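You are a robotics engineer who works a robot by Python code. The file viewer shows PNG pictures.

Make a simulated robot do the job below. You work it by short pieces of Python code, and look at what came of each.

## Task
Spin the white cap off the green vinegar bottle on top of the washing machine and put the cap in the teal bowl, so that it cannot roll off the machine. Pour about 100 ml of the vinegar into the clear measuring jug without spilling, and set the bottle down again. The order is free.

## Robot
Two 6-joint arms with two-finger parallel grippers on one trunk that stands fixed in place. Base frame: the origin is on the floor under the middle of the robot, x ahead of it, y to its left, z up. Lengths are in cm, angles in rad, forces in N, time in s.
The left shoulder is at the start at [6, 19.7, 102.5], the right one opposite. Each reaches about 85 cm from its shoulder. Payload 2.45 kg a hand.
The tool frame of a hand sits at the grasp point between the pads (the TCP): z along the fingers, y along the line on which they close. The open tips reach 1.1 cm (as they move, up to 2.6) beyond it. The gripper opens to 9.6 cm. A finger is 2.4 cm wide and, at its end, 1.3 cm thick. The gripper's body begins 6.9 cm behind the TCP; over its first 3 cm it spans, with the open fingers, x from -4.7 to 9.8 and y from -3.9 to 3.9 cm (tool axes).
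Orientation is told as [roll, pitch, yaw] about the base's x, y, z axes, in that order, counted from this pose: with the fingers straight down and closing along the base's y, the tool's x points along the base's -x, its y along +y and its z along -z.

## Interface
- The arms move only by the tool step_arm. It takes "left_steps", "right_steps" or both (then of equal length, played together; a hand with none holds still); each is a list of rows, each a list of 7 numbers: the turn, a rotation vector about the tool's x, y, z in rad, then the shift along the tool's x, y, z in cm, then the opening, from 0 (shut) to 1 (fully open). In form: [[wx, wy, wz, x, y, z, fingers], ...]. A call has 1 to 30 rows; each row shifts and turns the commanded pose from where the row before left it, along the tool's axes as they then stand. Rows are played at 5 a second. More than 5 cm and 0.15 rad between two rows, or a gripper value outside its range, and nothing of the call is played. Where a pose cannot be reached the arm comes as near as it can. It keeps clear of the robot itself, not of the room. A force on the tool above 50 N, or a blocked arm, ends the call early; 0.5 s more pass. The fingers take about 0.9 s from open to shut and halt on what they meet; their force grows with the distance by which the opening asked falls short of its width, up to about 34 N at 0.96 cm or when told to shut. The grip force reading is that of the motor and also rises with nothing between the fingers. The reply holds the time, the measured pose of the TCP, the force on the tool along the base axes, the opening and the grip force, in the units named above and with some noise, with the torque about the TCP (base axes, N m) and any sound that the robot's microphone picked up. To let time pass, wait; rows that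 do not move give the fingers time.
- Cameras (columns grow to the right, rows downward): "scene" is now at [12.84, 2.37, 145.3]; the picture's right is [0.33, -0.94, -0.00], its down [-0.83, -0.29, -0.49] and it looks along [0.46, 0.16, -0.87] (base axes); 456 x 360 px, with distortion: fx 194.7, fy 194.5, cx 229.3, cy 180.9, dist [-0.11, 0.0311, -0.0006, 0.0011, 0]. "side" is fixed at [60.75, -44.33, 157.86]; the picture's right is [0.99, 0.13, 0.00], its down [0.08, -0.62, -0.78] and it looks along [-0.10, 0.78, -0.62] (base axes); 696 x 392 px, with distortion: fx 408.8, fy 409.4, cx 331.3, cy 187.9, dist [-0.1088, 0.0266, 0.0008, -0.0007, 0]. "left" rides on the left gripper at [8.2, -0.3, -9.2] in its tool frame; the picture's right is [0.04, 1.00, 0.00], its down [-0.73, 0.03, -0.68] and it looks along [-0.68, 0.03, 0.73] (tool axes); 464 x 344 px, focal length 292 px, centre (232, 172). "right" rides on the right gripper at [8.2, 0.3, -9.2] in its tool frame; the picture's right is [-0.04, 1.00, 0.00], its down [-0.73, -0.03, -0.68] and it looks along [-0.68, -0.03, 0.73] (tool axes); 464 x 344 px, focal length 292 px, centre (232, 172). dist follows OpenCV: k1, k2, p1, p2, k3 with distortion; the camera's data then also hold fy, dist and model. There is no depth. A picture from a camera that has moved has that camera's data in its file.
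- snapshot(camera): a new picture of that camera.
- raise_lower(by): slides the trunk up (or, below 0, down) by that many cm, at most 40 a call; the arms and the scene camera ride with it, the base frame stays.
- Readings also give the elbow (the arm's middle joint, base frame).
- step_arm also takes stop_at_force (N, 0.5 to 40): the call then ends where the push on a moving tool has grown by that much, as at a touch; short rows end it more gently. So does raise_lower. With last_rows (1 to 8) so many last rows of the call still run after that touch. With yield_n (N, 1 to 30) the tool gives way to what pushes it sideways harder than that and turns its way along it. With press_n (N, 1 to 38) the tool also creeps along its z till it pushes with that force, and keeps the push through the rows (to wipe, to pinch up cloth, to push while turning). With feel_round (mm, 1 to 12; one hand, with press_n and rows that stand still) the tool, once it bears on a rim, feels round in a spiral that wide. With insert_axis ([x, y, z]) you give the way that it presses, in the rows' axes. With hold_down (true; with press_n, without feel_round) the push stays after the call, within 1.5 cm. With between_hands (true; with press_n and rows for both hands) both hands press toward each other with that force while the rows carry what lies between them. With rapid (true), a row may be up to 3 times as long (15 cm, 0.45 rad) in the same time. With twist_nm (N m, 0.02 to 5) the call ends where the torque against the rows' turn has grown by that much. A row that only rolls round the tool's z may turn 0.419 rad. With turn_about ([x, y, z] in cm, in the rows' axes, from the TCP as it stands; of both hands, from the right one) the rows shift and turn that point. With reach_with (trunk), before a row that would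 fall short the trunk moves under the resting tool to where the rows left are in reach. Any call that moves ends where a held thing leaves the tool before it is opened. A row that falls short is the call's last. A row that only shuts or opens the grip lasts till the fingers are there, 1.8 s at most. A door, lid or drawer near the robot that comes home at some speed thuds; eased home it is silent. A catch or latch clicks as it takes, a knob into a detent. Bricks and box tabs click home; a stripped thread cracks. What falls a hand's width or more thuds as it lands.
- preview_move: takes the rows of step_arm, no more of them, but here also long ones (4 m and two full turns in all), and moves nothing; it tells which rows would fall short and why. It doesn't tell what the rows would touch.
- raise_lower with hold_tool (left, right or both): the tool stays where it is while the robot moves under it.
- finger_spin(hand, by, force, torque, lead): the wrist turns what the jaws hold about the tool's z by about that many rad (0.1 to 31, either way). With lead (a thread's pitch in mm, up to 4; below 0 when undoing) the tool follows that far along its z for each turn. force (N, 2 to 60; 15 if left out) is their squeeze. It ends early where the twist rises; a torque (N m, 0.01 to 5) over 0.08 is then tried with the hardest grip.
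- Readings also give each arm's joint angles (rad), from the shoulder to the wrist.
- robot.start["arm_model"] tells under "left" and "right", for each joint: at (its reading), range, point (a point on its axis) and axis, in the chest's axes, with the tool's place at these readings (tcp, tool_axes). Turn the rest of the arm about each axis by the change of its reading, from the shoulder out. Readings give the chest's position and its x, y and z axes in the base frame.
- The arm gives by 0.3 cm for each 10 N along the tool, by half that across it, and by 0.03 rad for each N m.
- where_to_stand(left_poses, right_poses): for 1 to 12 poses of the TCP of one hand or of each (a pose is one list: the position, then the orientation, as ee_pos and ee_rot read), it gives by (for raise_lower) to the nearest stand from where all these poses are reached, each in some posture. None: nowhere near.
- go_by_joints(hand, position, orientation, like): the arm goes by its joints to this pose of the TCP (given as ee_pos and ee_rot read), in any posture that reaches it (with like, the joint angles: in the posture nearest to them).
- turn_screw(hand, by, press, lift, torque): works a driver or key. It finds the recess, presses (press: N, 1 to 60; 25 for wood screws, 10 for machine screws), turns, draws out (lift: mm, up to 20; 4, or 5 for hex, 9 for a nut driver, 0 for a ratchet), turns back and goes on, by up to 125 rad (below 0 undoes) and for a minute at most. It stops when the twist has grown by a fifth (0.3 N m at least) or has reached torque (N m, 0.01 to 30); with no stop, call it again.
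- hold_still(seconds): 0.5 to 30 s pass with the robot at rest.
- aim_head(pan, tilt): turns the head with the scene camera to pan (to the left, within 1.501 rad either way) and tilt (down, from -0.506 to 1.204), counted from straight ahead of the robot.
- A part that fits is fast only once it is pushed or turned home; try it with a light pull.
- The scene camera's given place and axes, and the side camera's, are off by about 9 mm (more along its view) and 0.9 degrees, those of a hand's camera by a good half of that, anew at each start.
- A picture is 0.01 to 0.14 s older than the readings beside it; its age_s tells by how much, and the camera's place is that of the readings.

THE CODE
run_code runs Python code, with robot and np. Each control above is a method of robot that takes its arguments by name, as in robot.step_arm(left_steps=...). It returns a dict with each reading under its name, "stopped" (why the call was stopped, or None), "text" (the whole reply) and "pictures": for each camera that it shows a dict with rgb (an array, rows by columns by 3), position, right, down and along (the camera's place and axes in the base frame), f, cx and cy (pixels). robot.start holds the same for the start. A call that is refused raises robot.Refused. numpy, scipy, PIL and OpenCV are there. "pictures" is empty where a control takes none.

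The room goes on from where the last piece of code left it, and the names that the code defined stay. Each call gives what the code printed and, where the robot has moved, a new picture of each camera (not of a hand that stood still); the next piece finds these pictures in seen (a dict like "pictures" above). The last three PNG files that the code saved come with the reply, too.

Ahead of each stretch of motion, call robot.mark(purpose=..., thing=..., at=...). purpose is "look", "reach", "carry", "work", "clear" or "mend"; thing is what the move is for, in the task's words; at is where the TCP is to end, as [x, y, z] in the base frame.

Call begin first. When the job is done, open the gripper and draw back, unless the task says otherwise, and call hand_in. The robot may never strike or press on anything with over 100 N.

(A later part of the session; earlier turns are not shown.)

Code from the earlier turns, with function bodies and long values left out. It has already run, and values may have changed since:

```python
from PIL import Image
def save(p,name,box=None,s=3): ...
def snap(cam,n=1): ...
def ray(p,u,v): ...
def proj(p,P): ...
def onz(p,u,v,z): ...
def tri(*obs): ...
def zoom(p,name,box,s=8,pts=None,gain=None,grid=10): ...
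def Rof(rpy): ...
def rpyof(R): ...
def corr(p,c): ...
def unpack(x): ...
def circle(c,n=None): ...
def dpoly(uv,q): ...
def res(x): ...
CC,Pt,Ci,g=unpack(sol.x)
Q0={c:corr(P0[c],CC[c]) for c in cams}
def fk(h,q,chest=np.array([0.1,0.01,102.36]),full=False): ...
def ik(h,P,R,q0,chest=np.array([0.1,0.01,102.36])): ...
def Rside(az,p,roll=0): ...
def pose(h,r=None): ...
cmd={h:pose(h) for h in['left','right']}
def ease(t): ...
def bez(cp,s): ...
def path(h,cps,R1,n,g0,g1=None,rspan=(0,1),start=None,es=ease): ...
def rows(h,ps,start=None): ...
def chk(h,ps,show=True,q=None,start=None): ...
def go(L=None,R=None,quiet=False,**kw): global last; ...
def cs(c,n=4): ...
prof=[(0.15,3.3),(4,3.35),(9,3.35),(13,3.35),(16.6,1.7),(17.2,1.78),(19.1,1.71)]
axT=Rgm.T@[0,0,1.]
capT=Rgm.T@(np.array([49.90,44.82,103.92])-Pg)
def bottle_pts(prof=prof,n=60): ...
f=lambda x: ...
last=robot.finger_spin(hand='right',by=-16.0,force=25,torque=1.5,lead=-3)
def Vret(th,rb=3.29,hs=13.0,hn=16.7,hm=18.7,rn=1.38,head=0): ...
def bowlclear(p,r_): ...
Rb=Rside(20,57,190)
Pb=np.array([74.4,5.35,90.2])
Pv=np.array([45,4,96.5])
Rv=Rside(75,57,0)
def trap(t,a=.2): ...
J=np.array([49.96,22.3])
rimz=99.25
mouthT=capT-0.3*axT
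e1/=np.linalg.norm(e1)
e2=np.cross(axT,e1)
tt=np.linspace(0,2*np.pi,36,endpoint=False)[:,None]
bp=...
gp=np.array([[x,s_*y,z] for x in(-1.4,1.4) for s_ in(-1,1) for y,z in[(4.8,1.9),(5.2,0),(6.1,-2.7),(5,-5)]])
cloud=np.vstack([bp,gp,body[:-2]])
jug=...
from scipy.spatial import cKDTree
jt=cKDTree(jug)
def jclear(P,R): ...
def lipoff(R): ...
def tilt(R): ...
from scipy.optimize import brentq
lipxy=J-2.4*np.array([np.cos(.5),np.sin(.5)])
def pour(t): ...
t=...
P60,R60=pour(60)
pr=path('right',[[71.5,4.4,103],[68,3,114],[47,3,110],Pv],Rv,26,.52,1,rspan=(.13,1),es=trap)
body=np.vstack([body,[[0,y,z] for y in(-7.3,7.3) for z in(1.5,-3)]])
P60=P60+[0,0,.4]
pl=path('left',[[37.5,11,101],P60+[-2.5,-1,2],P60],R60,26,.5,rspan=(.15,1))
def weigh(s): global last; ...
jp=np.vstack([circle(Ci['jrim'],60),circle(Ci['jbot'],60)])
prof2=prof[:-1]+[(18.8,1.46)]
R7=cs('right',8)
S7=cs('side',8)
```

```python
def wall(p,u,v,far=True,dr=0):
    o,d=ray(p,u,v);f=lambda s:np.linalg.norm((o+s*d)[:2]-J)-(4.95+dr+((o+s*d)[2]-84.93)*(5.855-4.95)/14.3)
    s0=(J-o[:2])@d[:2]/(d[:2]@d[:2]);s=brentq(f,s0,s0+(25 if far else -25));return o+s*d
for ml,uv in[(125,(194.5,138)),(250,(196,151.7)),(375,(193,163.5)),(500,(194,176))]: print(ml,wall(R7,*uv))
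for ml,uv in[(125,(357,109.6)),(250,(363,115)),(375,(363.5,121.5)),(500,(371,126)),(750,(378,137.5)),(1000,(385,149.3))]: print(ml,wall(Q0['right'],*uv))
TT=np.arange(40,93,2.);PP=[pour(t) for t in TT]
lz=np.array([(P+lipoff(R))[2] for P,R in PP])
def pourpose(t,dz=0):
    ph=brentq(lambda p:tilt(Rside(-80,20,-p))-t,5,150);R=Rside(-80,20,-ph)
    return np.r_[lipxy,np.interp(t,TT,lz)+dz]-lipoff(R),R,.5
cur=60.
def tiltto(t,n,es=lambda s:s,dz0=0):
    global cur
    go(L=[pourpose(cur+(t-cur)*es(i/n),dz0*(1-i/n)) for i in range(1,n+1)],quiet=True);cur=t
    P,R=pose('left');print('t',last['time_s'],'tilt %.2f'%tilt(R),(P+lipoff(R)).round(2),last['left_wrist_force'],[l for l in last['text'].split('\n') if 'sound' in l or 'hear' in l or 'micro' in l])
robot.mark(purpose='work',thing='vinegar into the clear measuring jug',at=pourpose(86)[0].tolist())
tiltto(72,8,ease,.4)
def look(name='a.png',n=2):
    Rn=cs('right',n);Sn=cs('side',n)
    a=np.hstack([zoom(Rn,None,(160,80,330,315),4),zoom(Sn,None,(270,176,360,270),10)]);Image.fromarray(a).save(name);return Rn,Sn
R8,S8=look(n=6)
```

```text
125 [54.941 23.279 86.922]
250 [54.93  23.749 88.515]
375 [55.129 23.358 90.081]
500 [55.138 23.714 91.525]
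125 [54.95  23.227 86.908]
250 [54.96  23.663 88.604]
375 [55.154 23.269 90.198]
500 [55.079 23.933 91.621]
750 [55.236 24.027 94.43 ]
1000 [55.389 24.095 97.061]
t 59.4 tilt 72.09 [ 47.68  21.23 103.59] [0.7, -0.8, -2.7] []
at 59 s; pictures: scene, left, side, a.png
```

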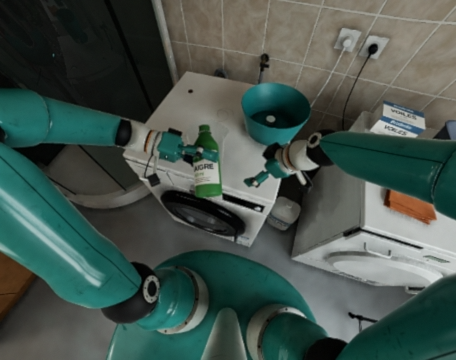

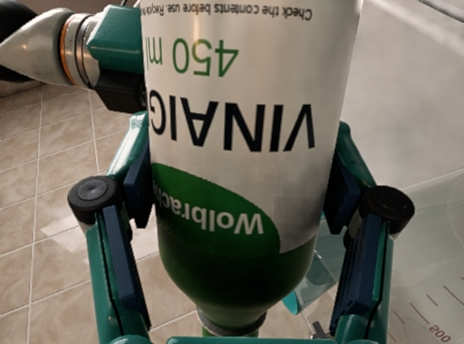

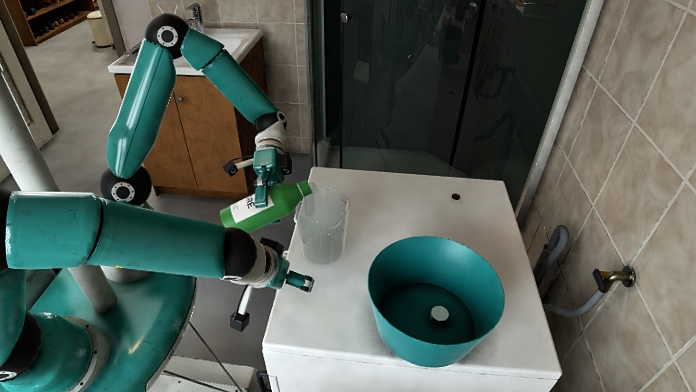

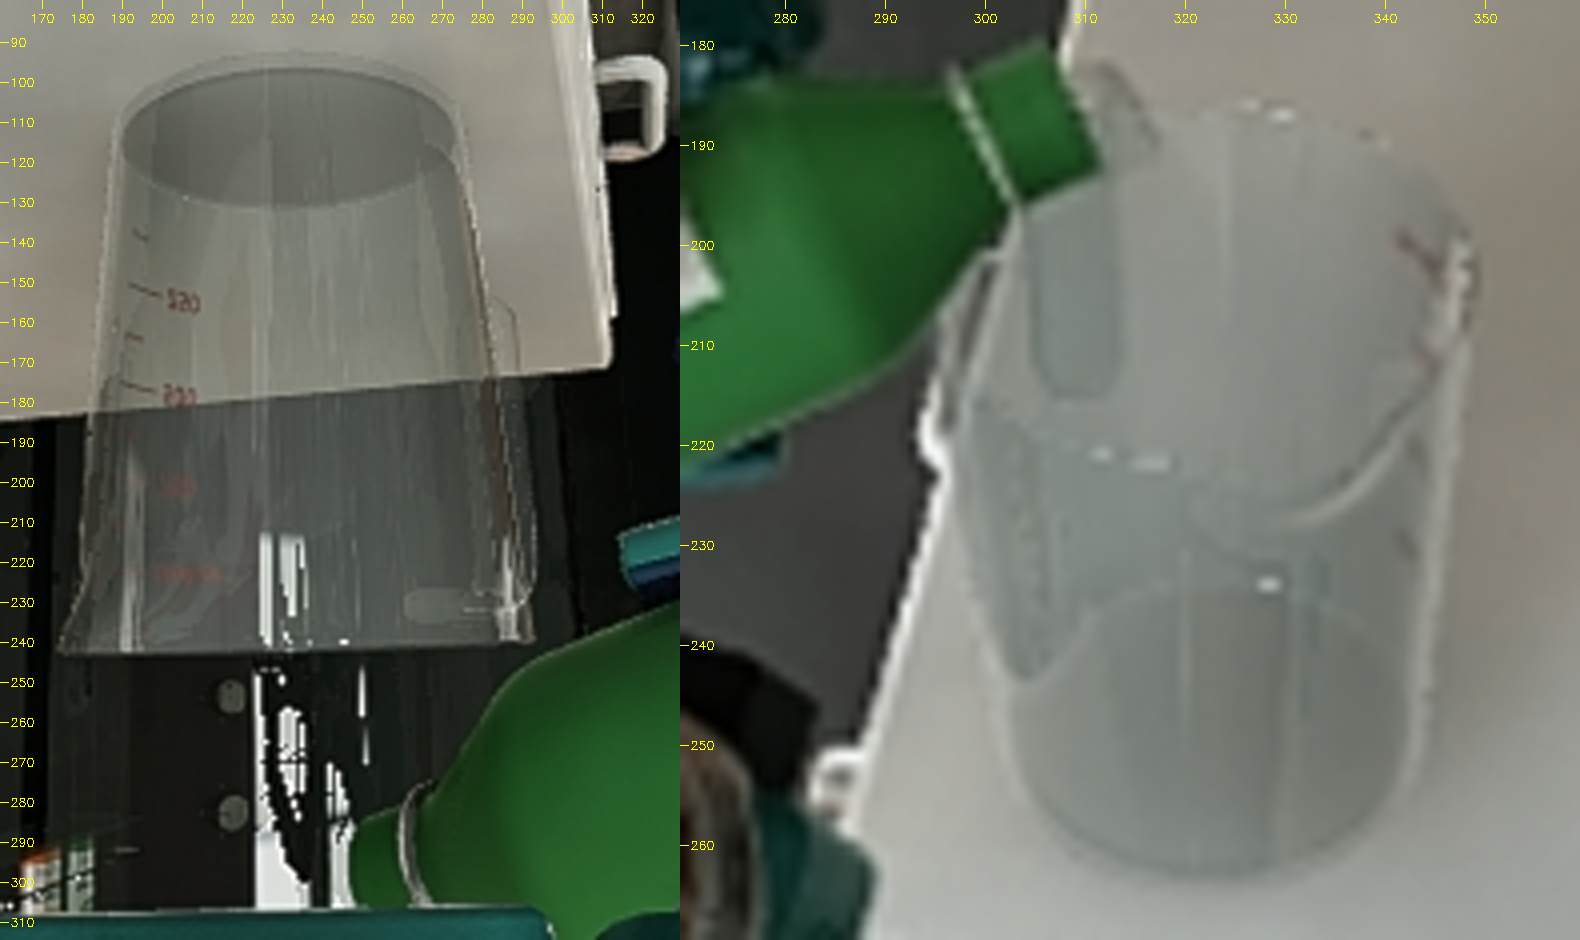

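```python
tiltto(77,5)
R9,S9=look(n=4)
```

```text
t 60.9 tilt 76.95 [ 47.77  21.12 103.  ] [0.1, -1.0, -3.0] []
at 61 s; pictures: scene, left, side, a.png
```

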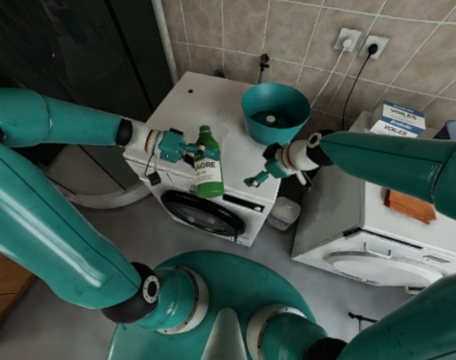

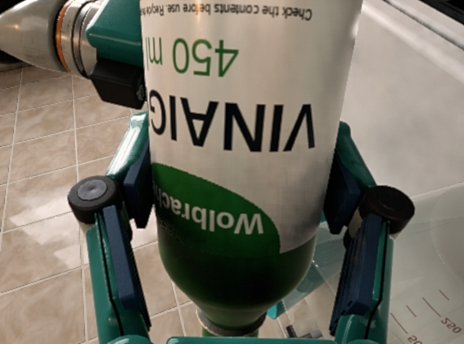

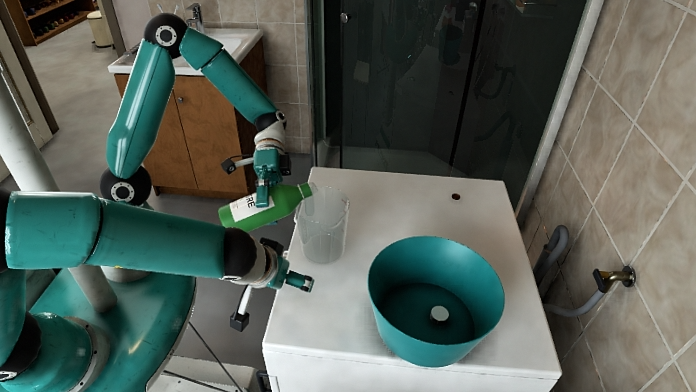

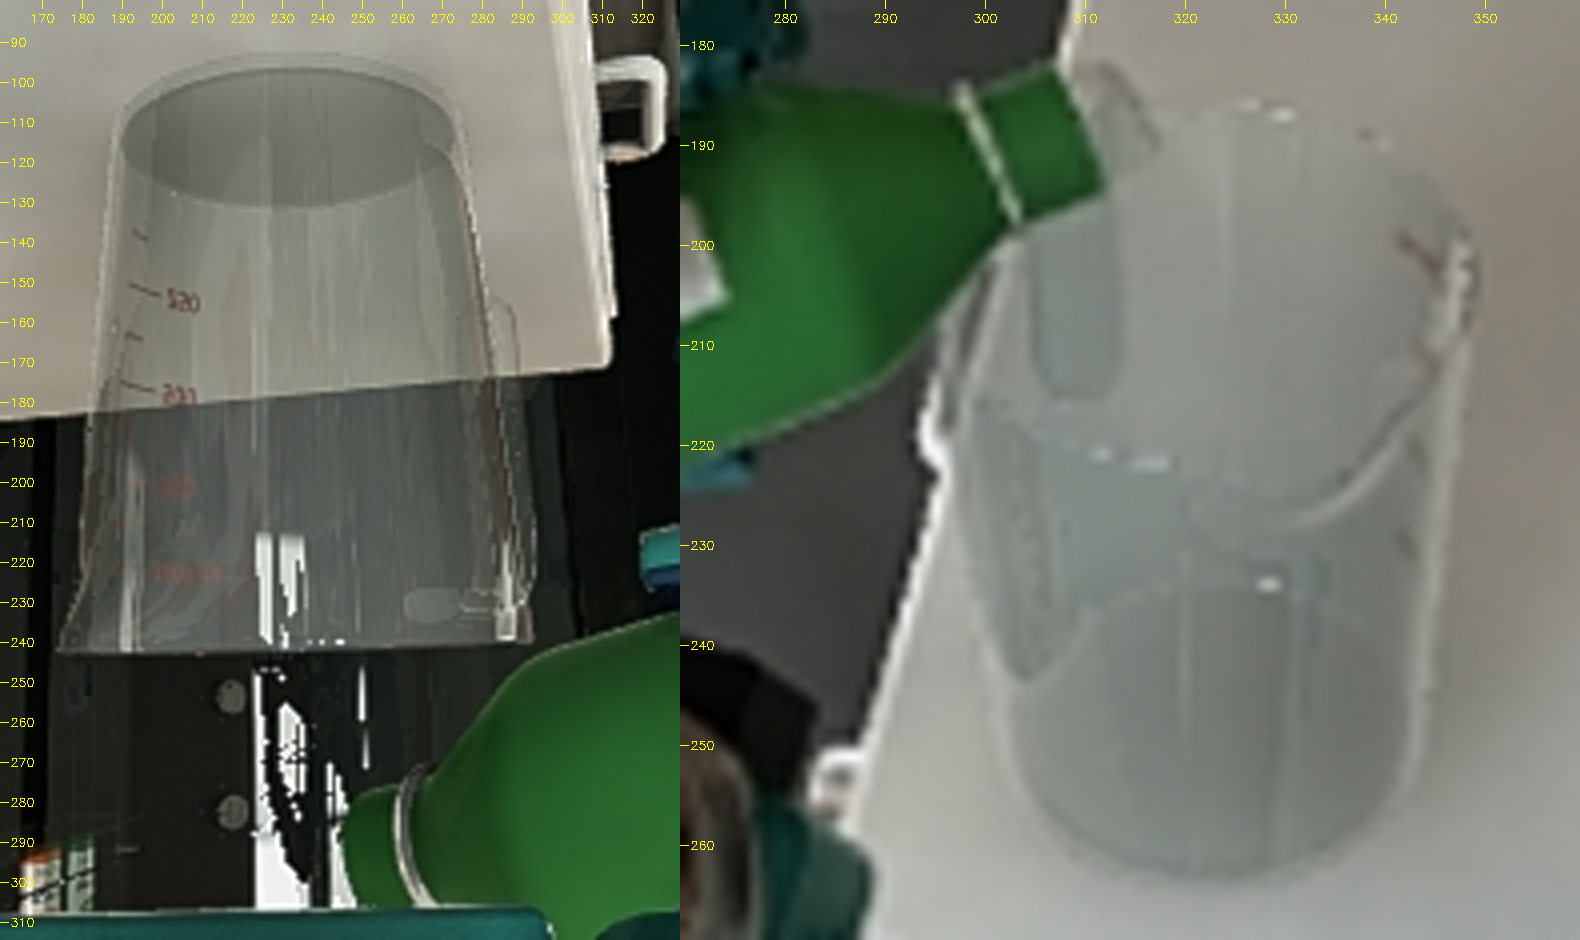

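```python
W2=weigh(3)
R9,S9=look('b.png',n=8)
tiltto(81.5,6)
R10,S10=look(n=1)
```

```text
t 64.4 F [0.13, -0.04, -2.92] tq [0.06, -0.08, -0.03] tilt 76.95 lip [ 47.79  21.12 103.  ] right [-0.03, 0.11, -0.1] []
t 66.1 tilt 81.45 [ 47.72  21.32 102.58] [0.8, -0.5, -3.0] []
at 67 s; pictures: scene, left, side, b.png, a.png
```

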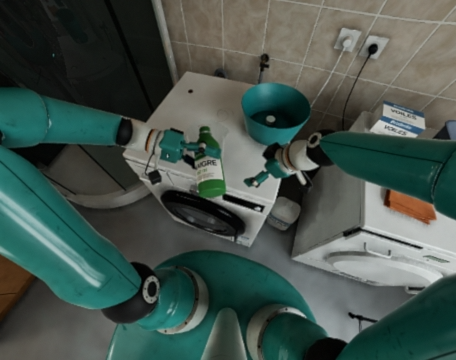

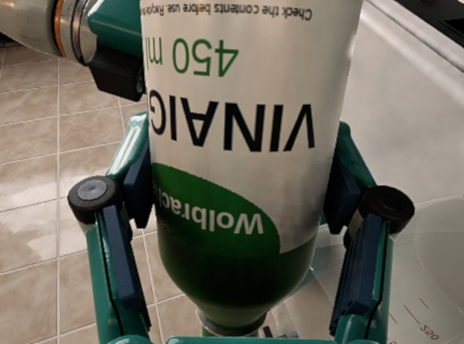

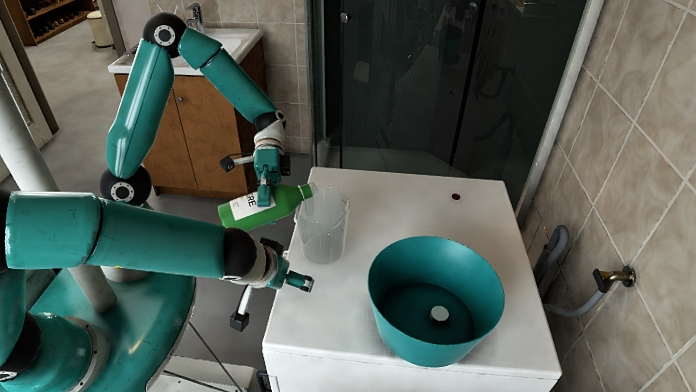

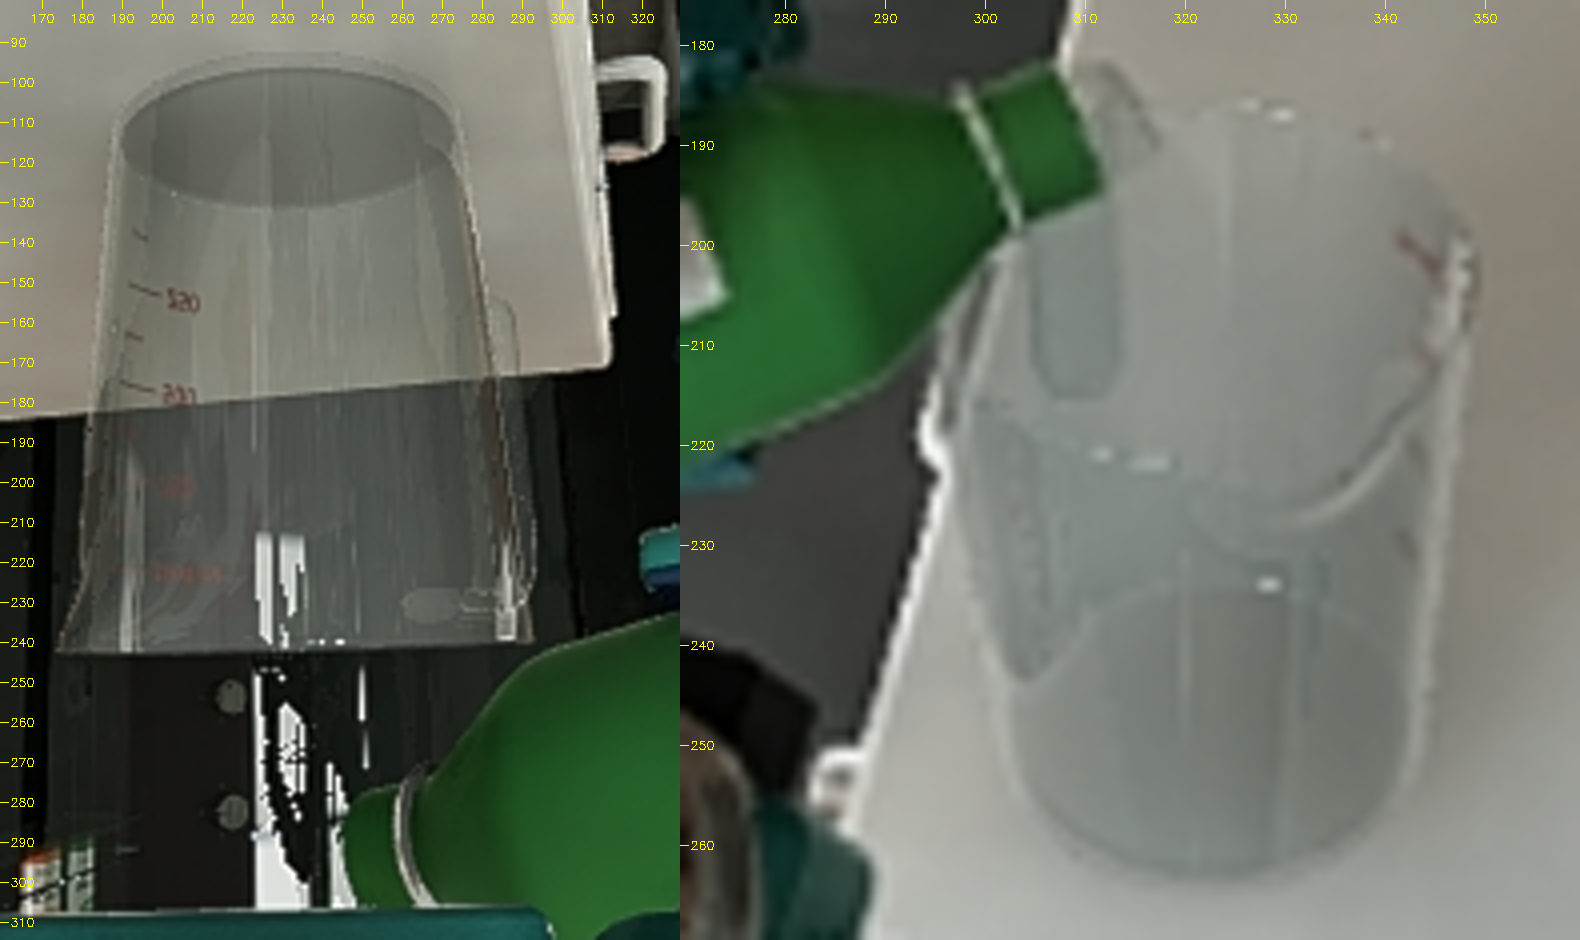

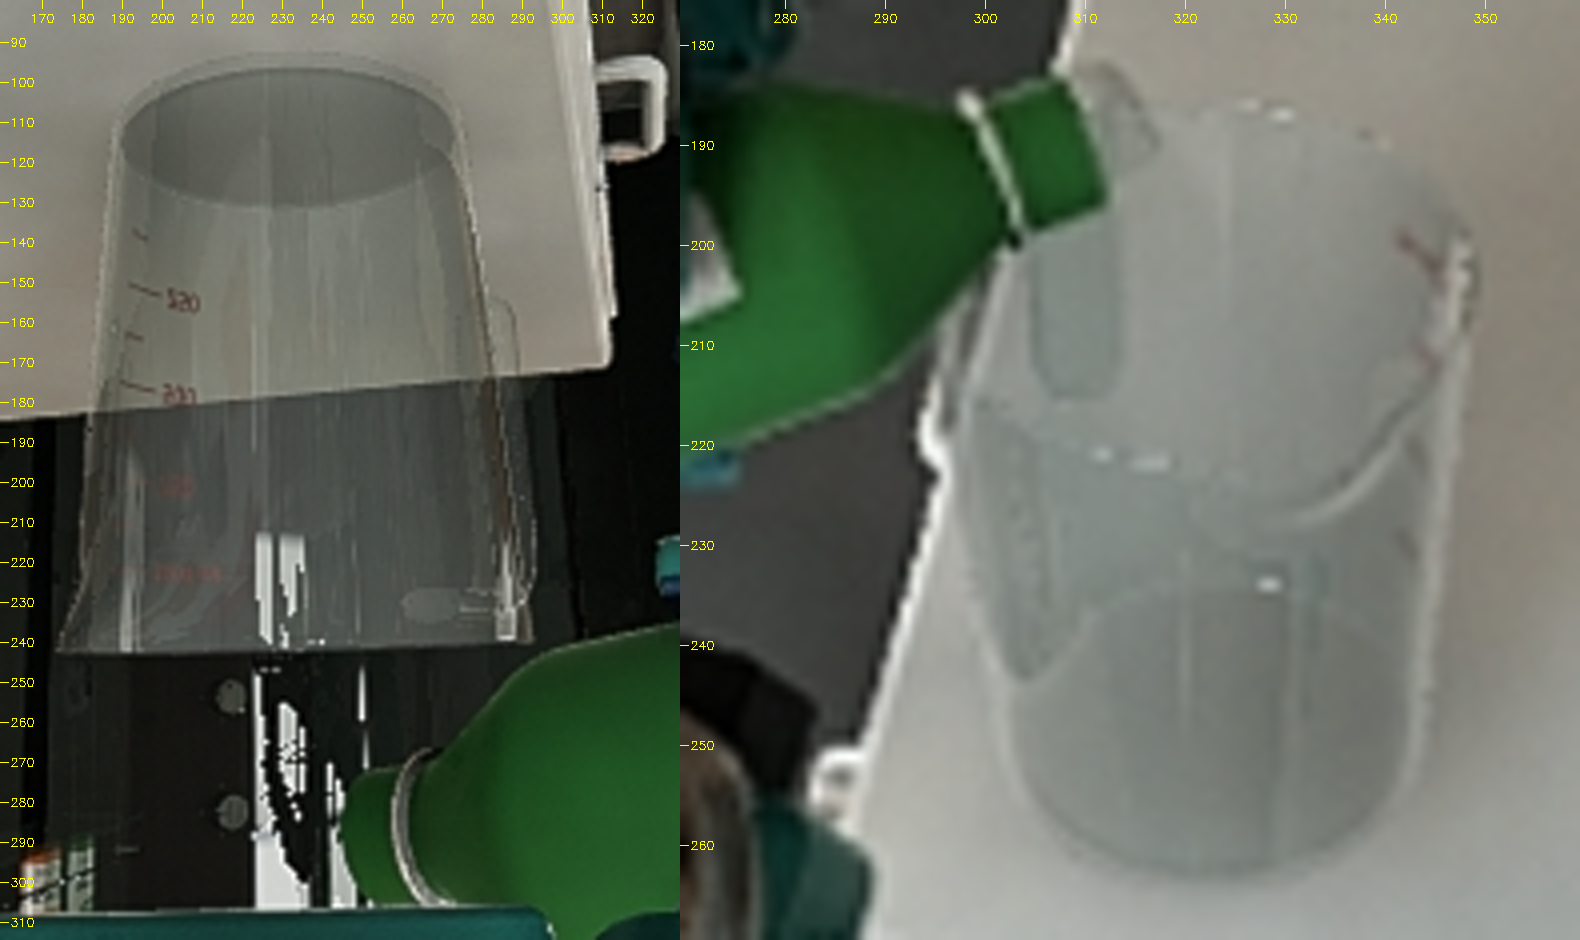

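```python
tiltto(84.5,5)
R11,S11=look(n=1)
```

```text
t 68.1 tilt 84.74 [ 47.75  21.09 102.22] [-0.5, 0.4, -2.5] []
at 69 s; pictures: scene, left, side, a.png
```

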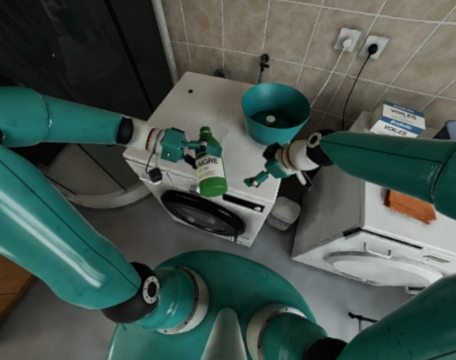

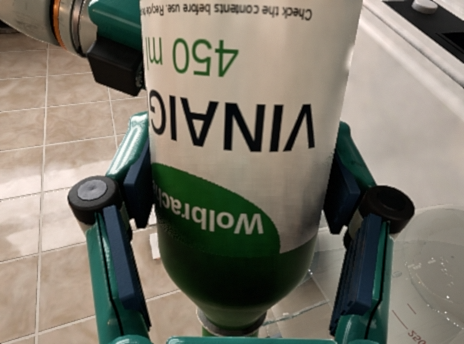

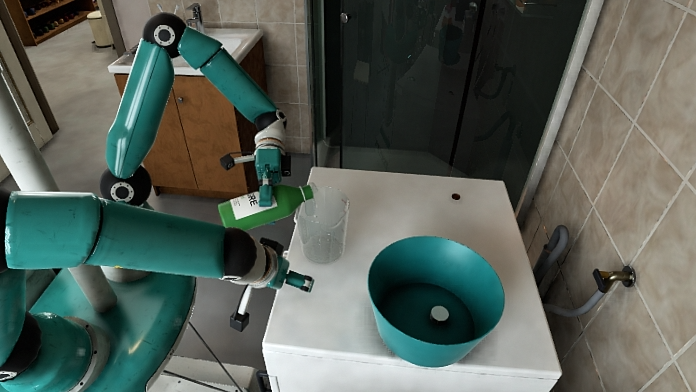

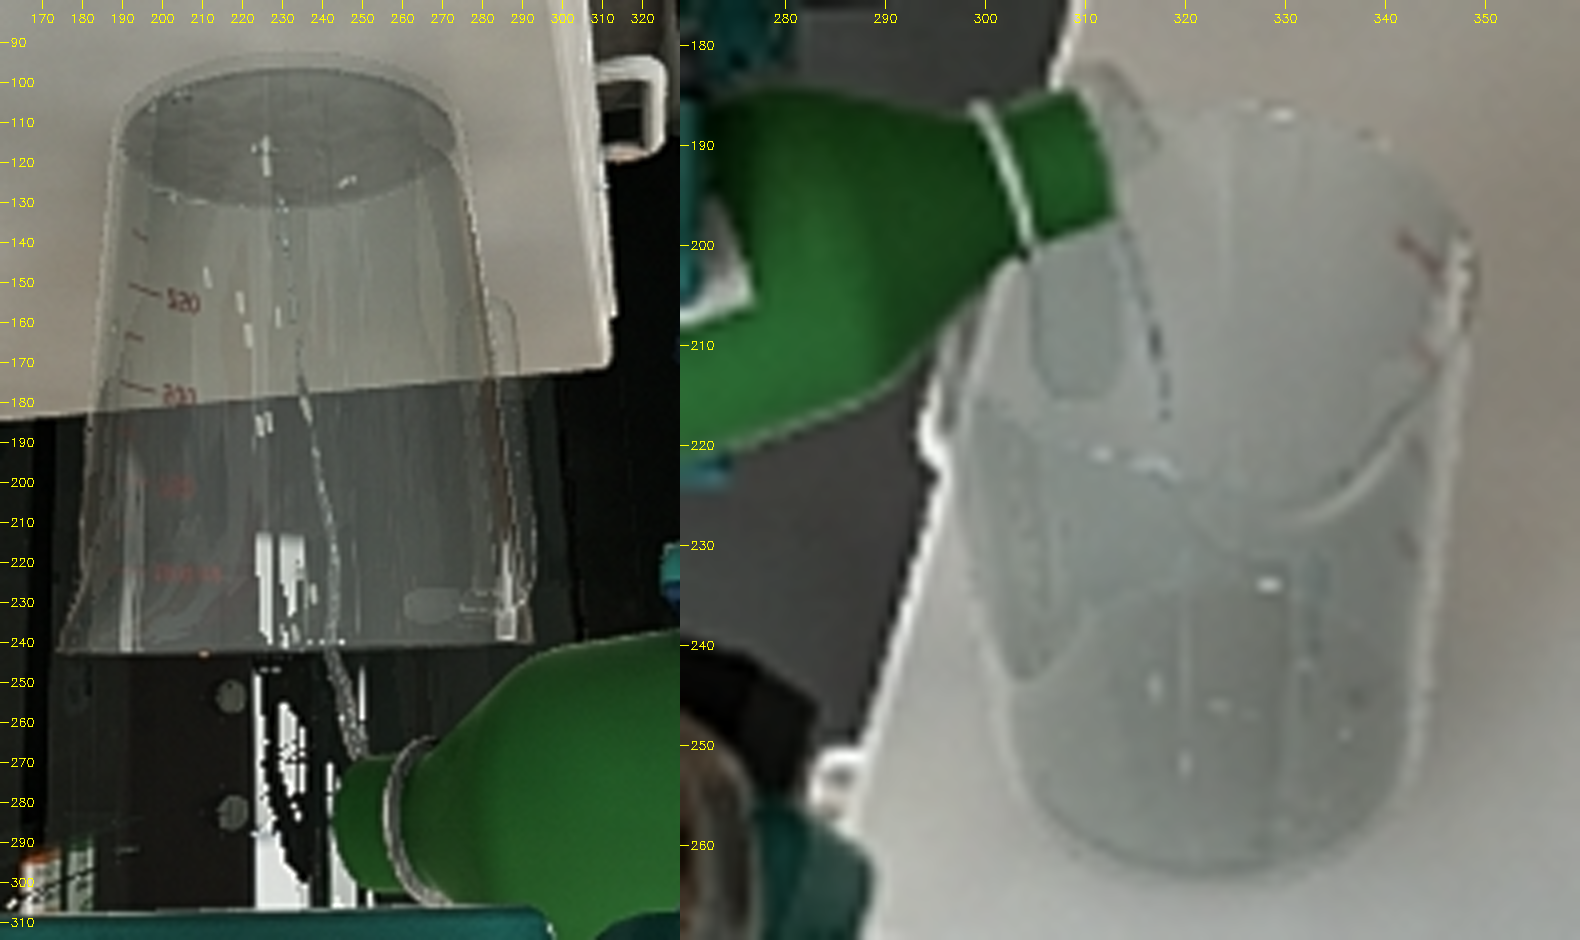

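```python
tiltto(86.2,3)
w=weigh(2)
def lvl(ml): return np.interp(ml,[0,125,250],[85.22,86.92,88.55])
def lcirc(ml,n=40): z=lvl(ml);return circle([*J,z,4.75+(z-85.2)*.063],n)
def look2(name='a.png',n=1,mls=(0,50,100)):
    Rn=cs('right',n)
    a=np.vstack([zoom(Rn,None,(180,85,290,160),9,gain=(70,170)),zoom(Rn,None,(180,85,290,160),9,np.vstack([lcirc(m) for m in mls]),gain=(70,170))])
    b=zoom(Rn,None,(180,60,290,285),6)
    Image.fromarray(np.hstack([a,b])).save(name);return Rn
R12=look2()
for m in(0,25,50,75,100,125): uv=proj(R12,lcirc(m,200));print(m,uv[:,1].min().round(1),uv[:,1].max().round(1))
```

```text
t 73.4 tilt 86.11 [ 47.75  21.25 102.19] [0.0, 0.0, -3.4] []
t 75.6 F [-0.14, -0.12, -2.59] tq [0.0, -0.08, 0.01] tilt 86.11 lip [ 47.7   21.15 102.17] right [0.03, 0.0, -0.06] []
0 95.3 131.6
25 98.3 134.1
50 101.4 136.6
75 104.4 139.2
100 107.5 141.7
125 110.7 144.3
at 76 s; pictures: scene, side, a.png
```

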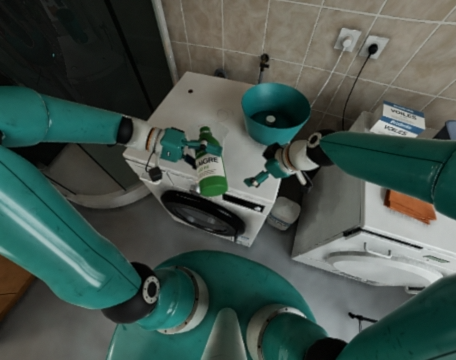

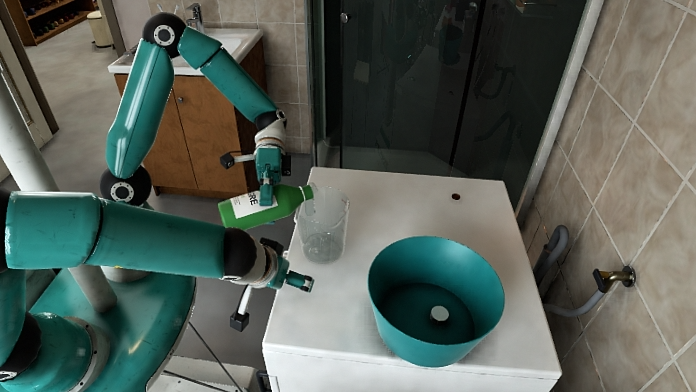

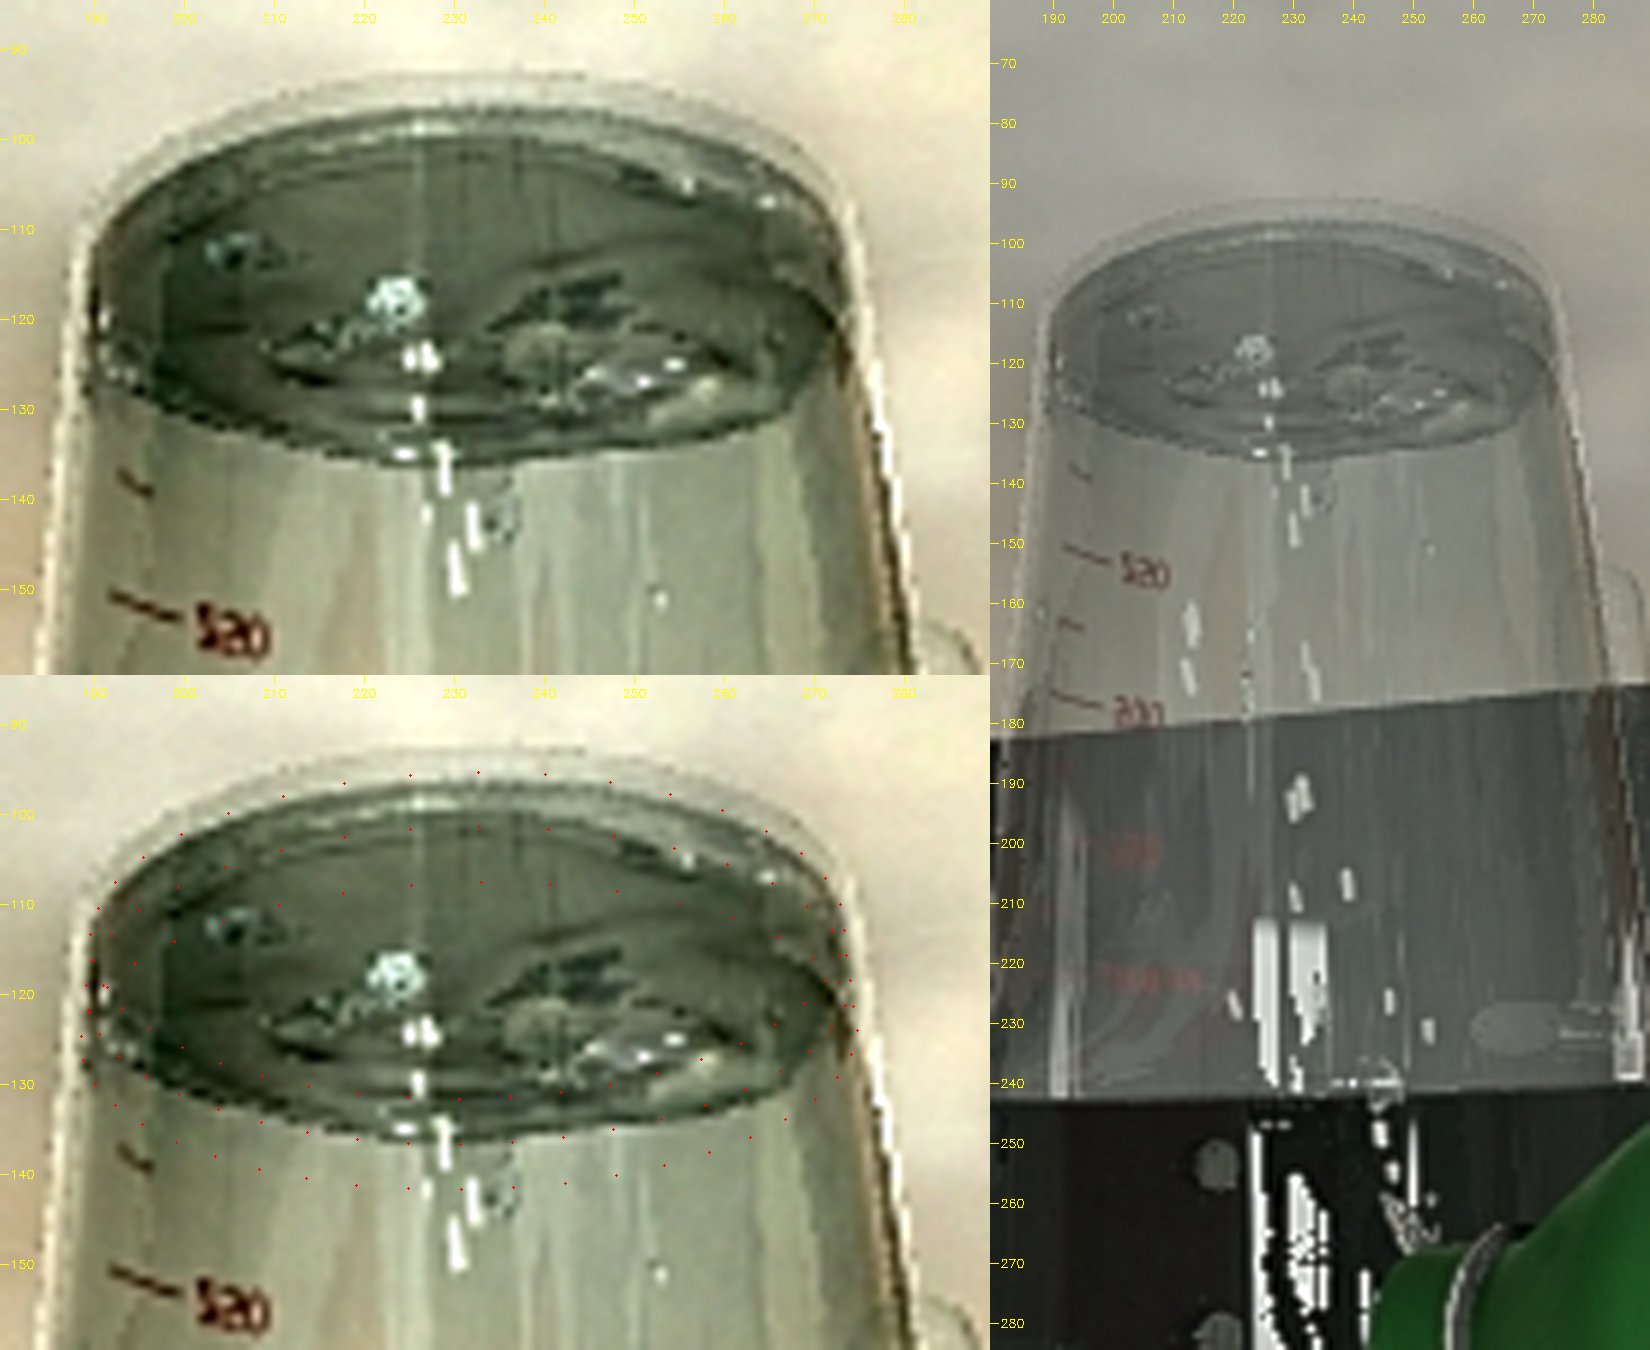

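```python
from scipy.ndimage import map_coordinates
MLS=np.arange(-20,150,1.)
ang=np.radians(75+np.linspace(-50,50,70))
def arc(m):
    z=85.22+m*1.7/125;r_=4.75+(z-85.2)*.063
    return proj(R12,np.stack([J[0]+r_*np.cos(ang),J[1]+r_*np.sin(ang),z+0*ang],1))
ARC=np.array([arc(m) for m in MLS])
def level(p):
    g_=np.asarray(p['rgb'],float).mean(2)
    f=lambda dv:map_coordinates(g_,[ARC[...,1]+dv,ARC[...,0]],order=1)
    sc=np.clip(f(1.2)-f(-1.2),-20,20).mean(1);i=sc.argmax();w=np.clip(sc-.6*sc[i],0,None)*(abs(MLS-MLS[i])<15)
    return float((w*MLS).sum()/w.sum()),float(sc[i])
print([np.round(level(p),1) for p in(R7,R9,R10,R11,R12)])
def rd():
    r=robot.snapshot(camera='right');v=level(r['pictures']['right']);print(r.get('time_s'),np.round(v,1));return v[0]
v=[rd() for i in range(2)]
if max(v)<70: tiltto(86.8,2)
v=[rd() for i in range(3)]
R13=look2();print(level(R13))
```

```text
[array([-3. , 18.7]), array([-3.1, 18.6]), array([-3.3, 18.1]), array([-3. , 18.4]), array([52.6, 16.4])]
None [67.3 16.9]
None [63.7 16. ]
t 81.0 tilt 86.77 [ 47.69  21.19 102.11] [0.6, 0.1, -2.2] []
None [63.2 20. ]
None [68.6 19.1]
None [59.1 20. ]
(61.4139108908343, 19.5787352111456)
at 83 s; pictures: scene, side, a.png
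```

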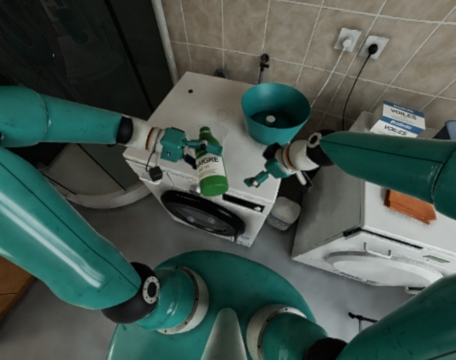

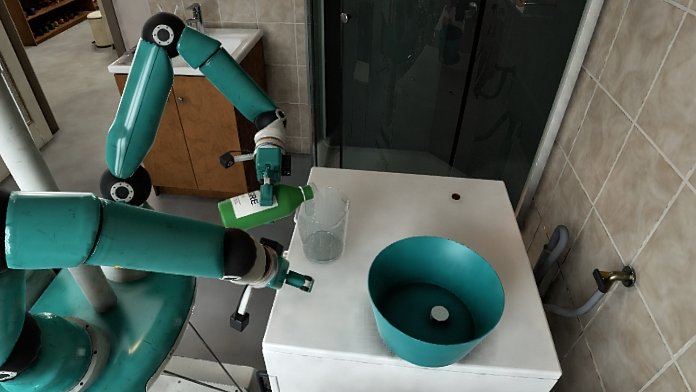

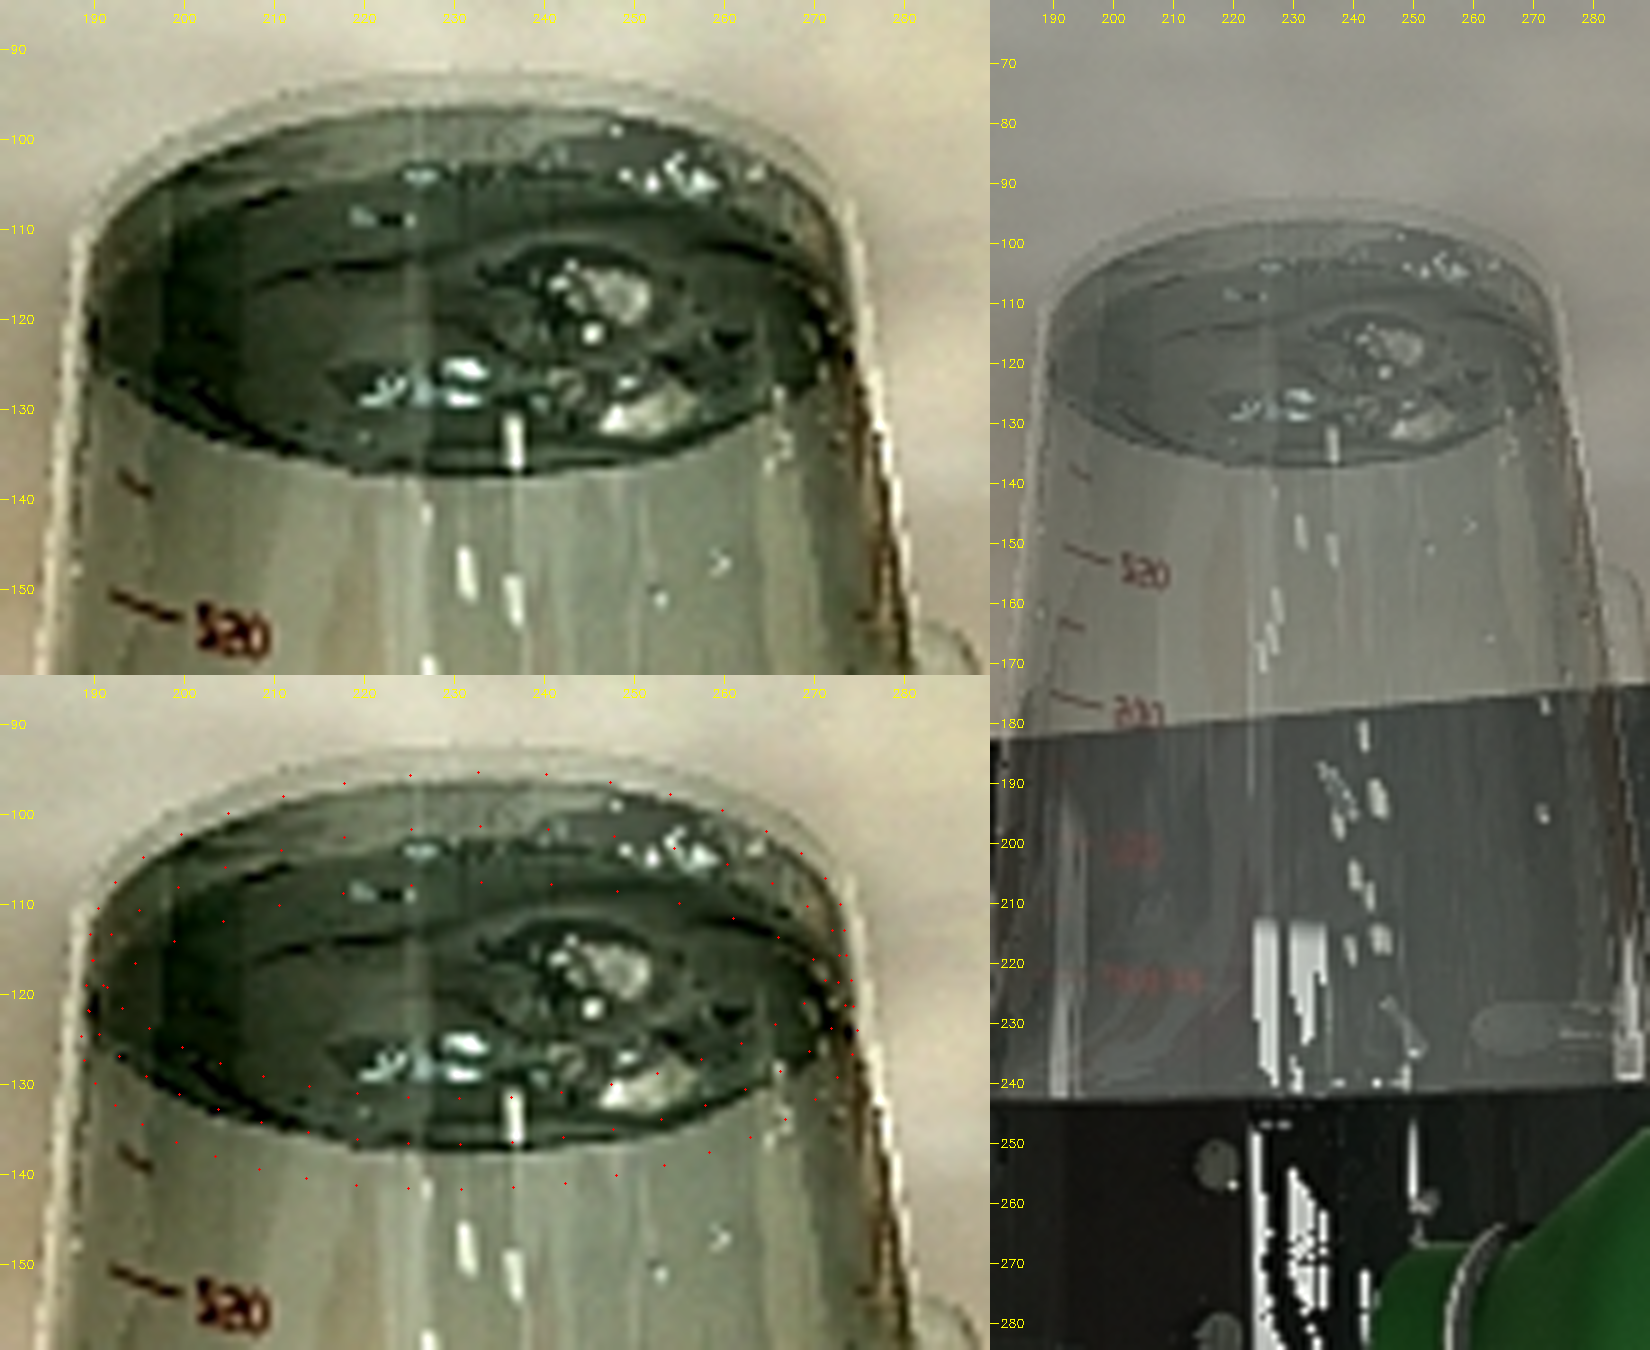

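```python
back=[pourpose(t) for t in(86.5,83,80,77.5,76)]
tiltto(88.7,3)
v=[]
for i in range(30):
    v.append(rd())
    if len(v)>=3 and np.mean(v[-3:])>=95.5 or v[-1]>106: break
go(L=back,quiet=True);cur=76.
W3=weigh(3)
R14=look2(n=6,mls=(0,100,125));print(level(R14))
```

```text
t 87.0 tilt 88.58 [ 47.7   21.1  101.88] [0.5, -1.0, -3.1] []
None [84.3 19.2]
None [80.2 18.5]
None [84.7 19.8]
None [88.5 20. ]
None [83.9 16.3]
None [104.   19.1]
None [84.9 19. ]
None [89.1 19.9]
None [92.5 19.9]
None [93.2 19.6]
None [97.3 14.7]
None [95. 20.]
None [111.9  15.2]
t 96.4 F [-0.05, -0.08, -2.01] tq [0.01, -0.06, -0.01] tilt 76.23 lip [ 47.67  21.08 103.04] right [0.15, 0.03, 0.05] []
(103.59520146973976, 20.0)
at 96 s; pictures: scene, left, side, a.png
```

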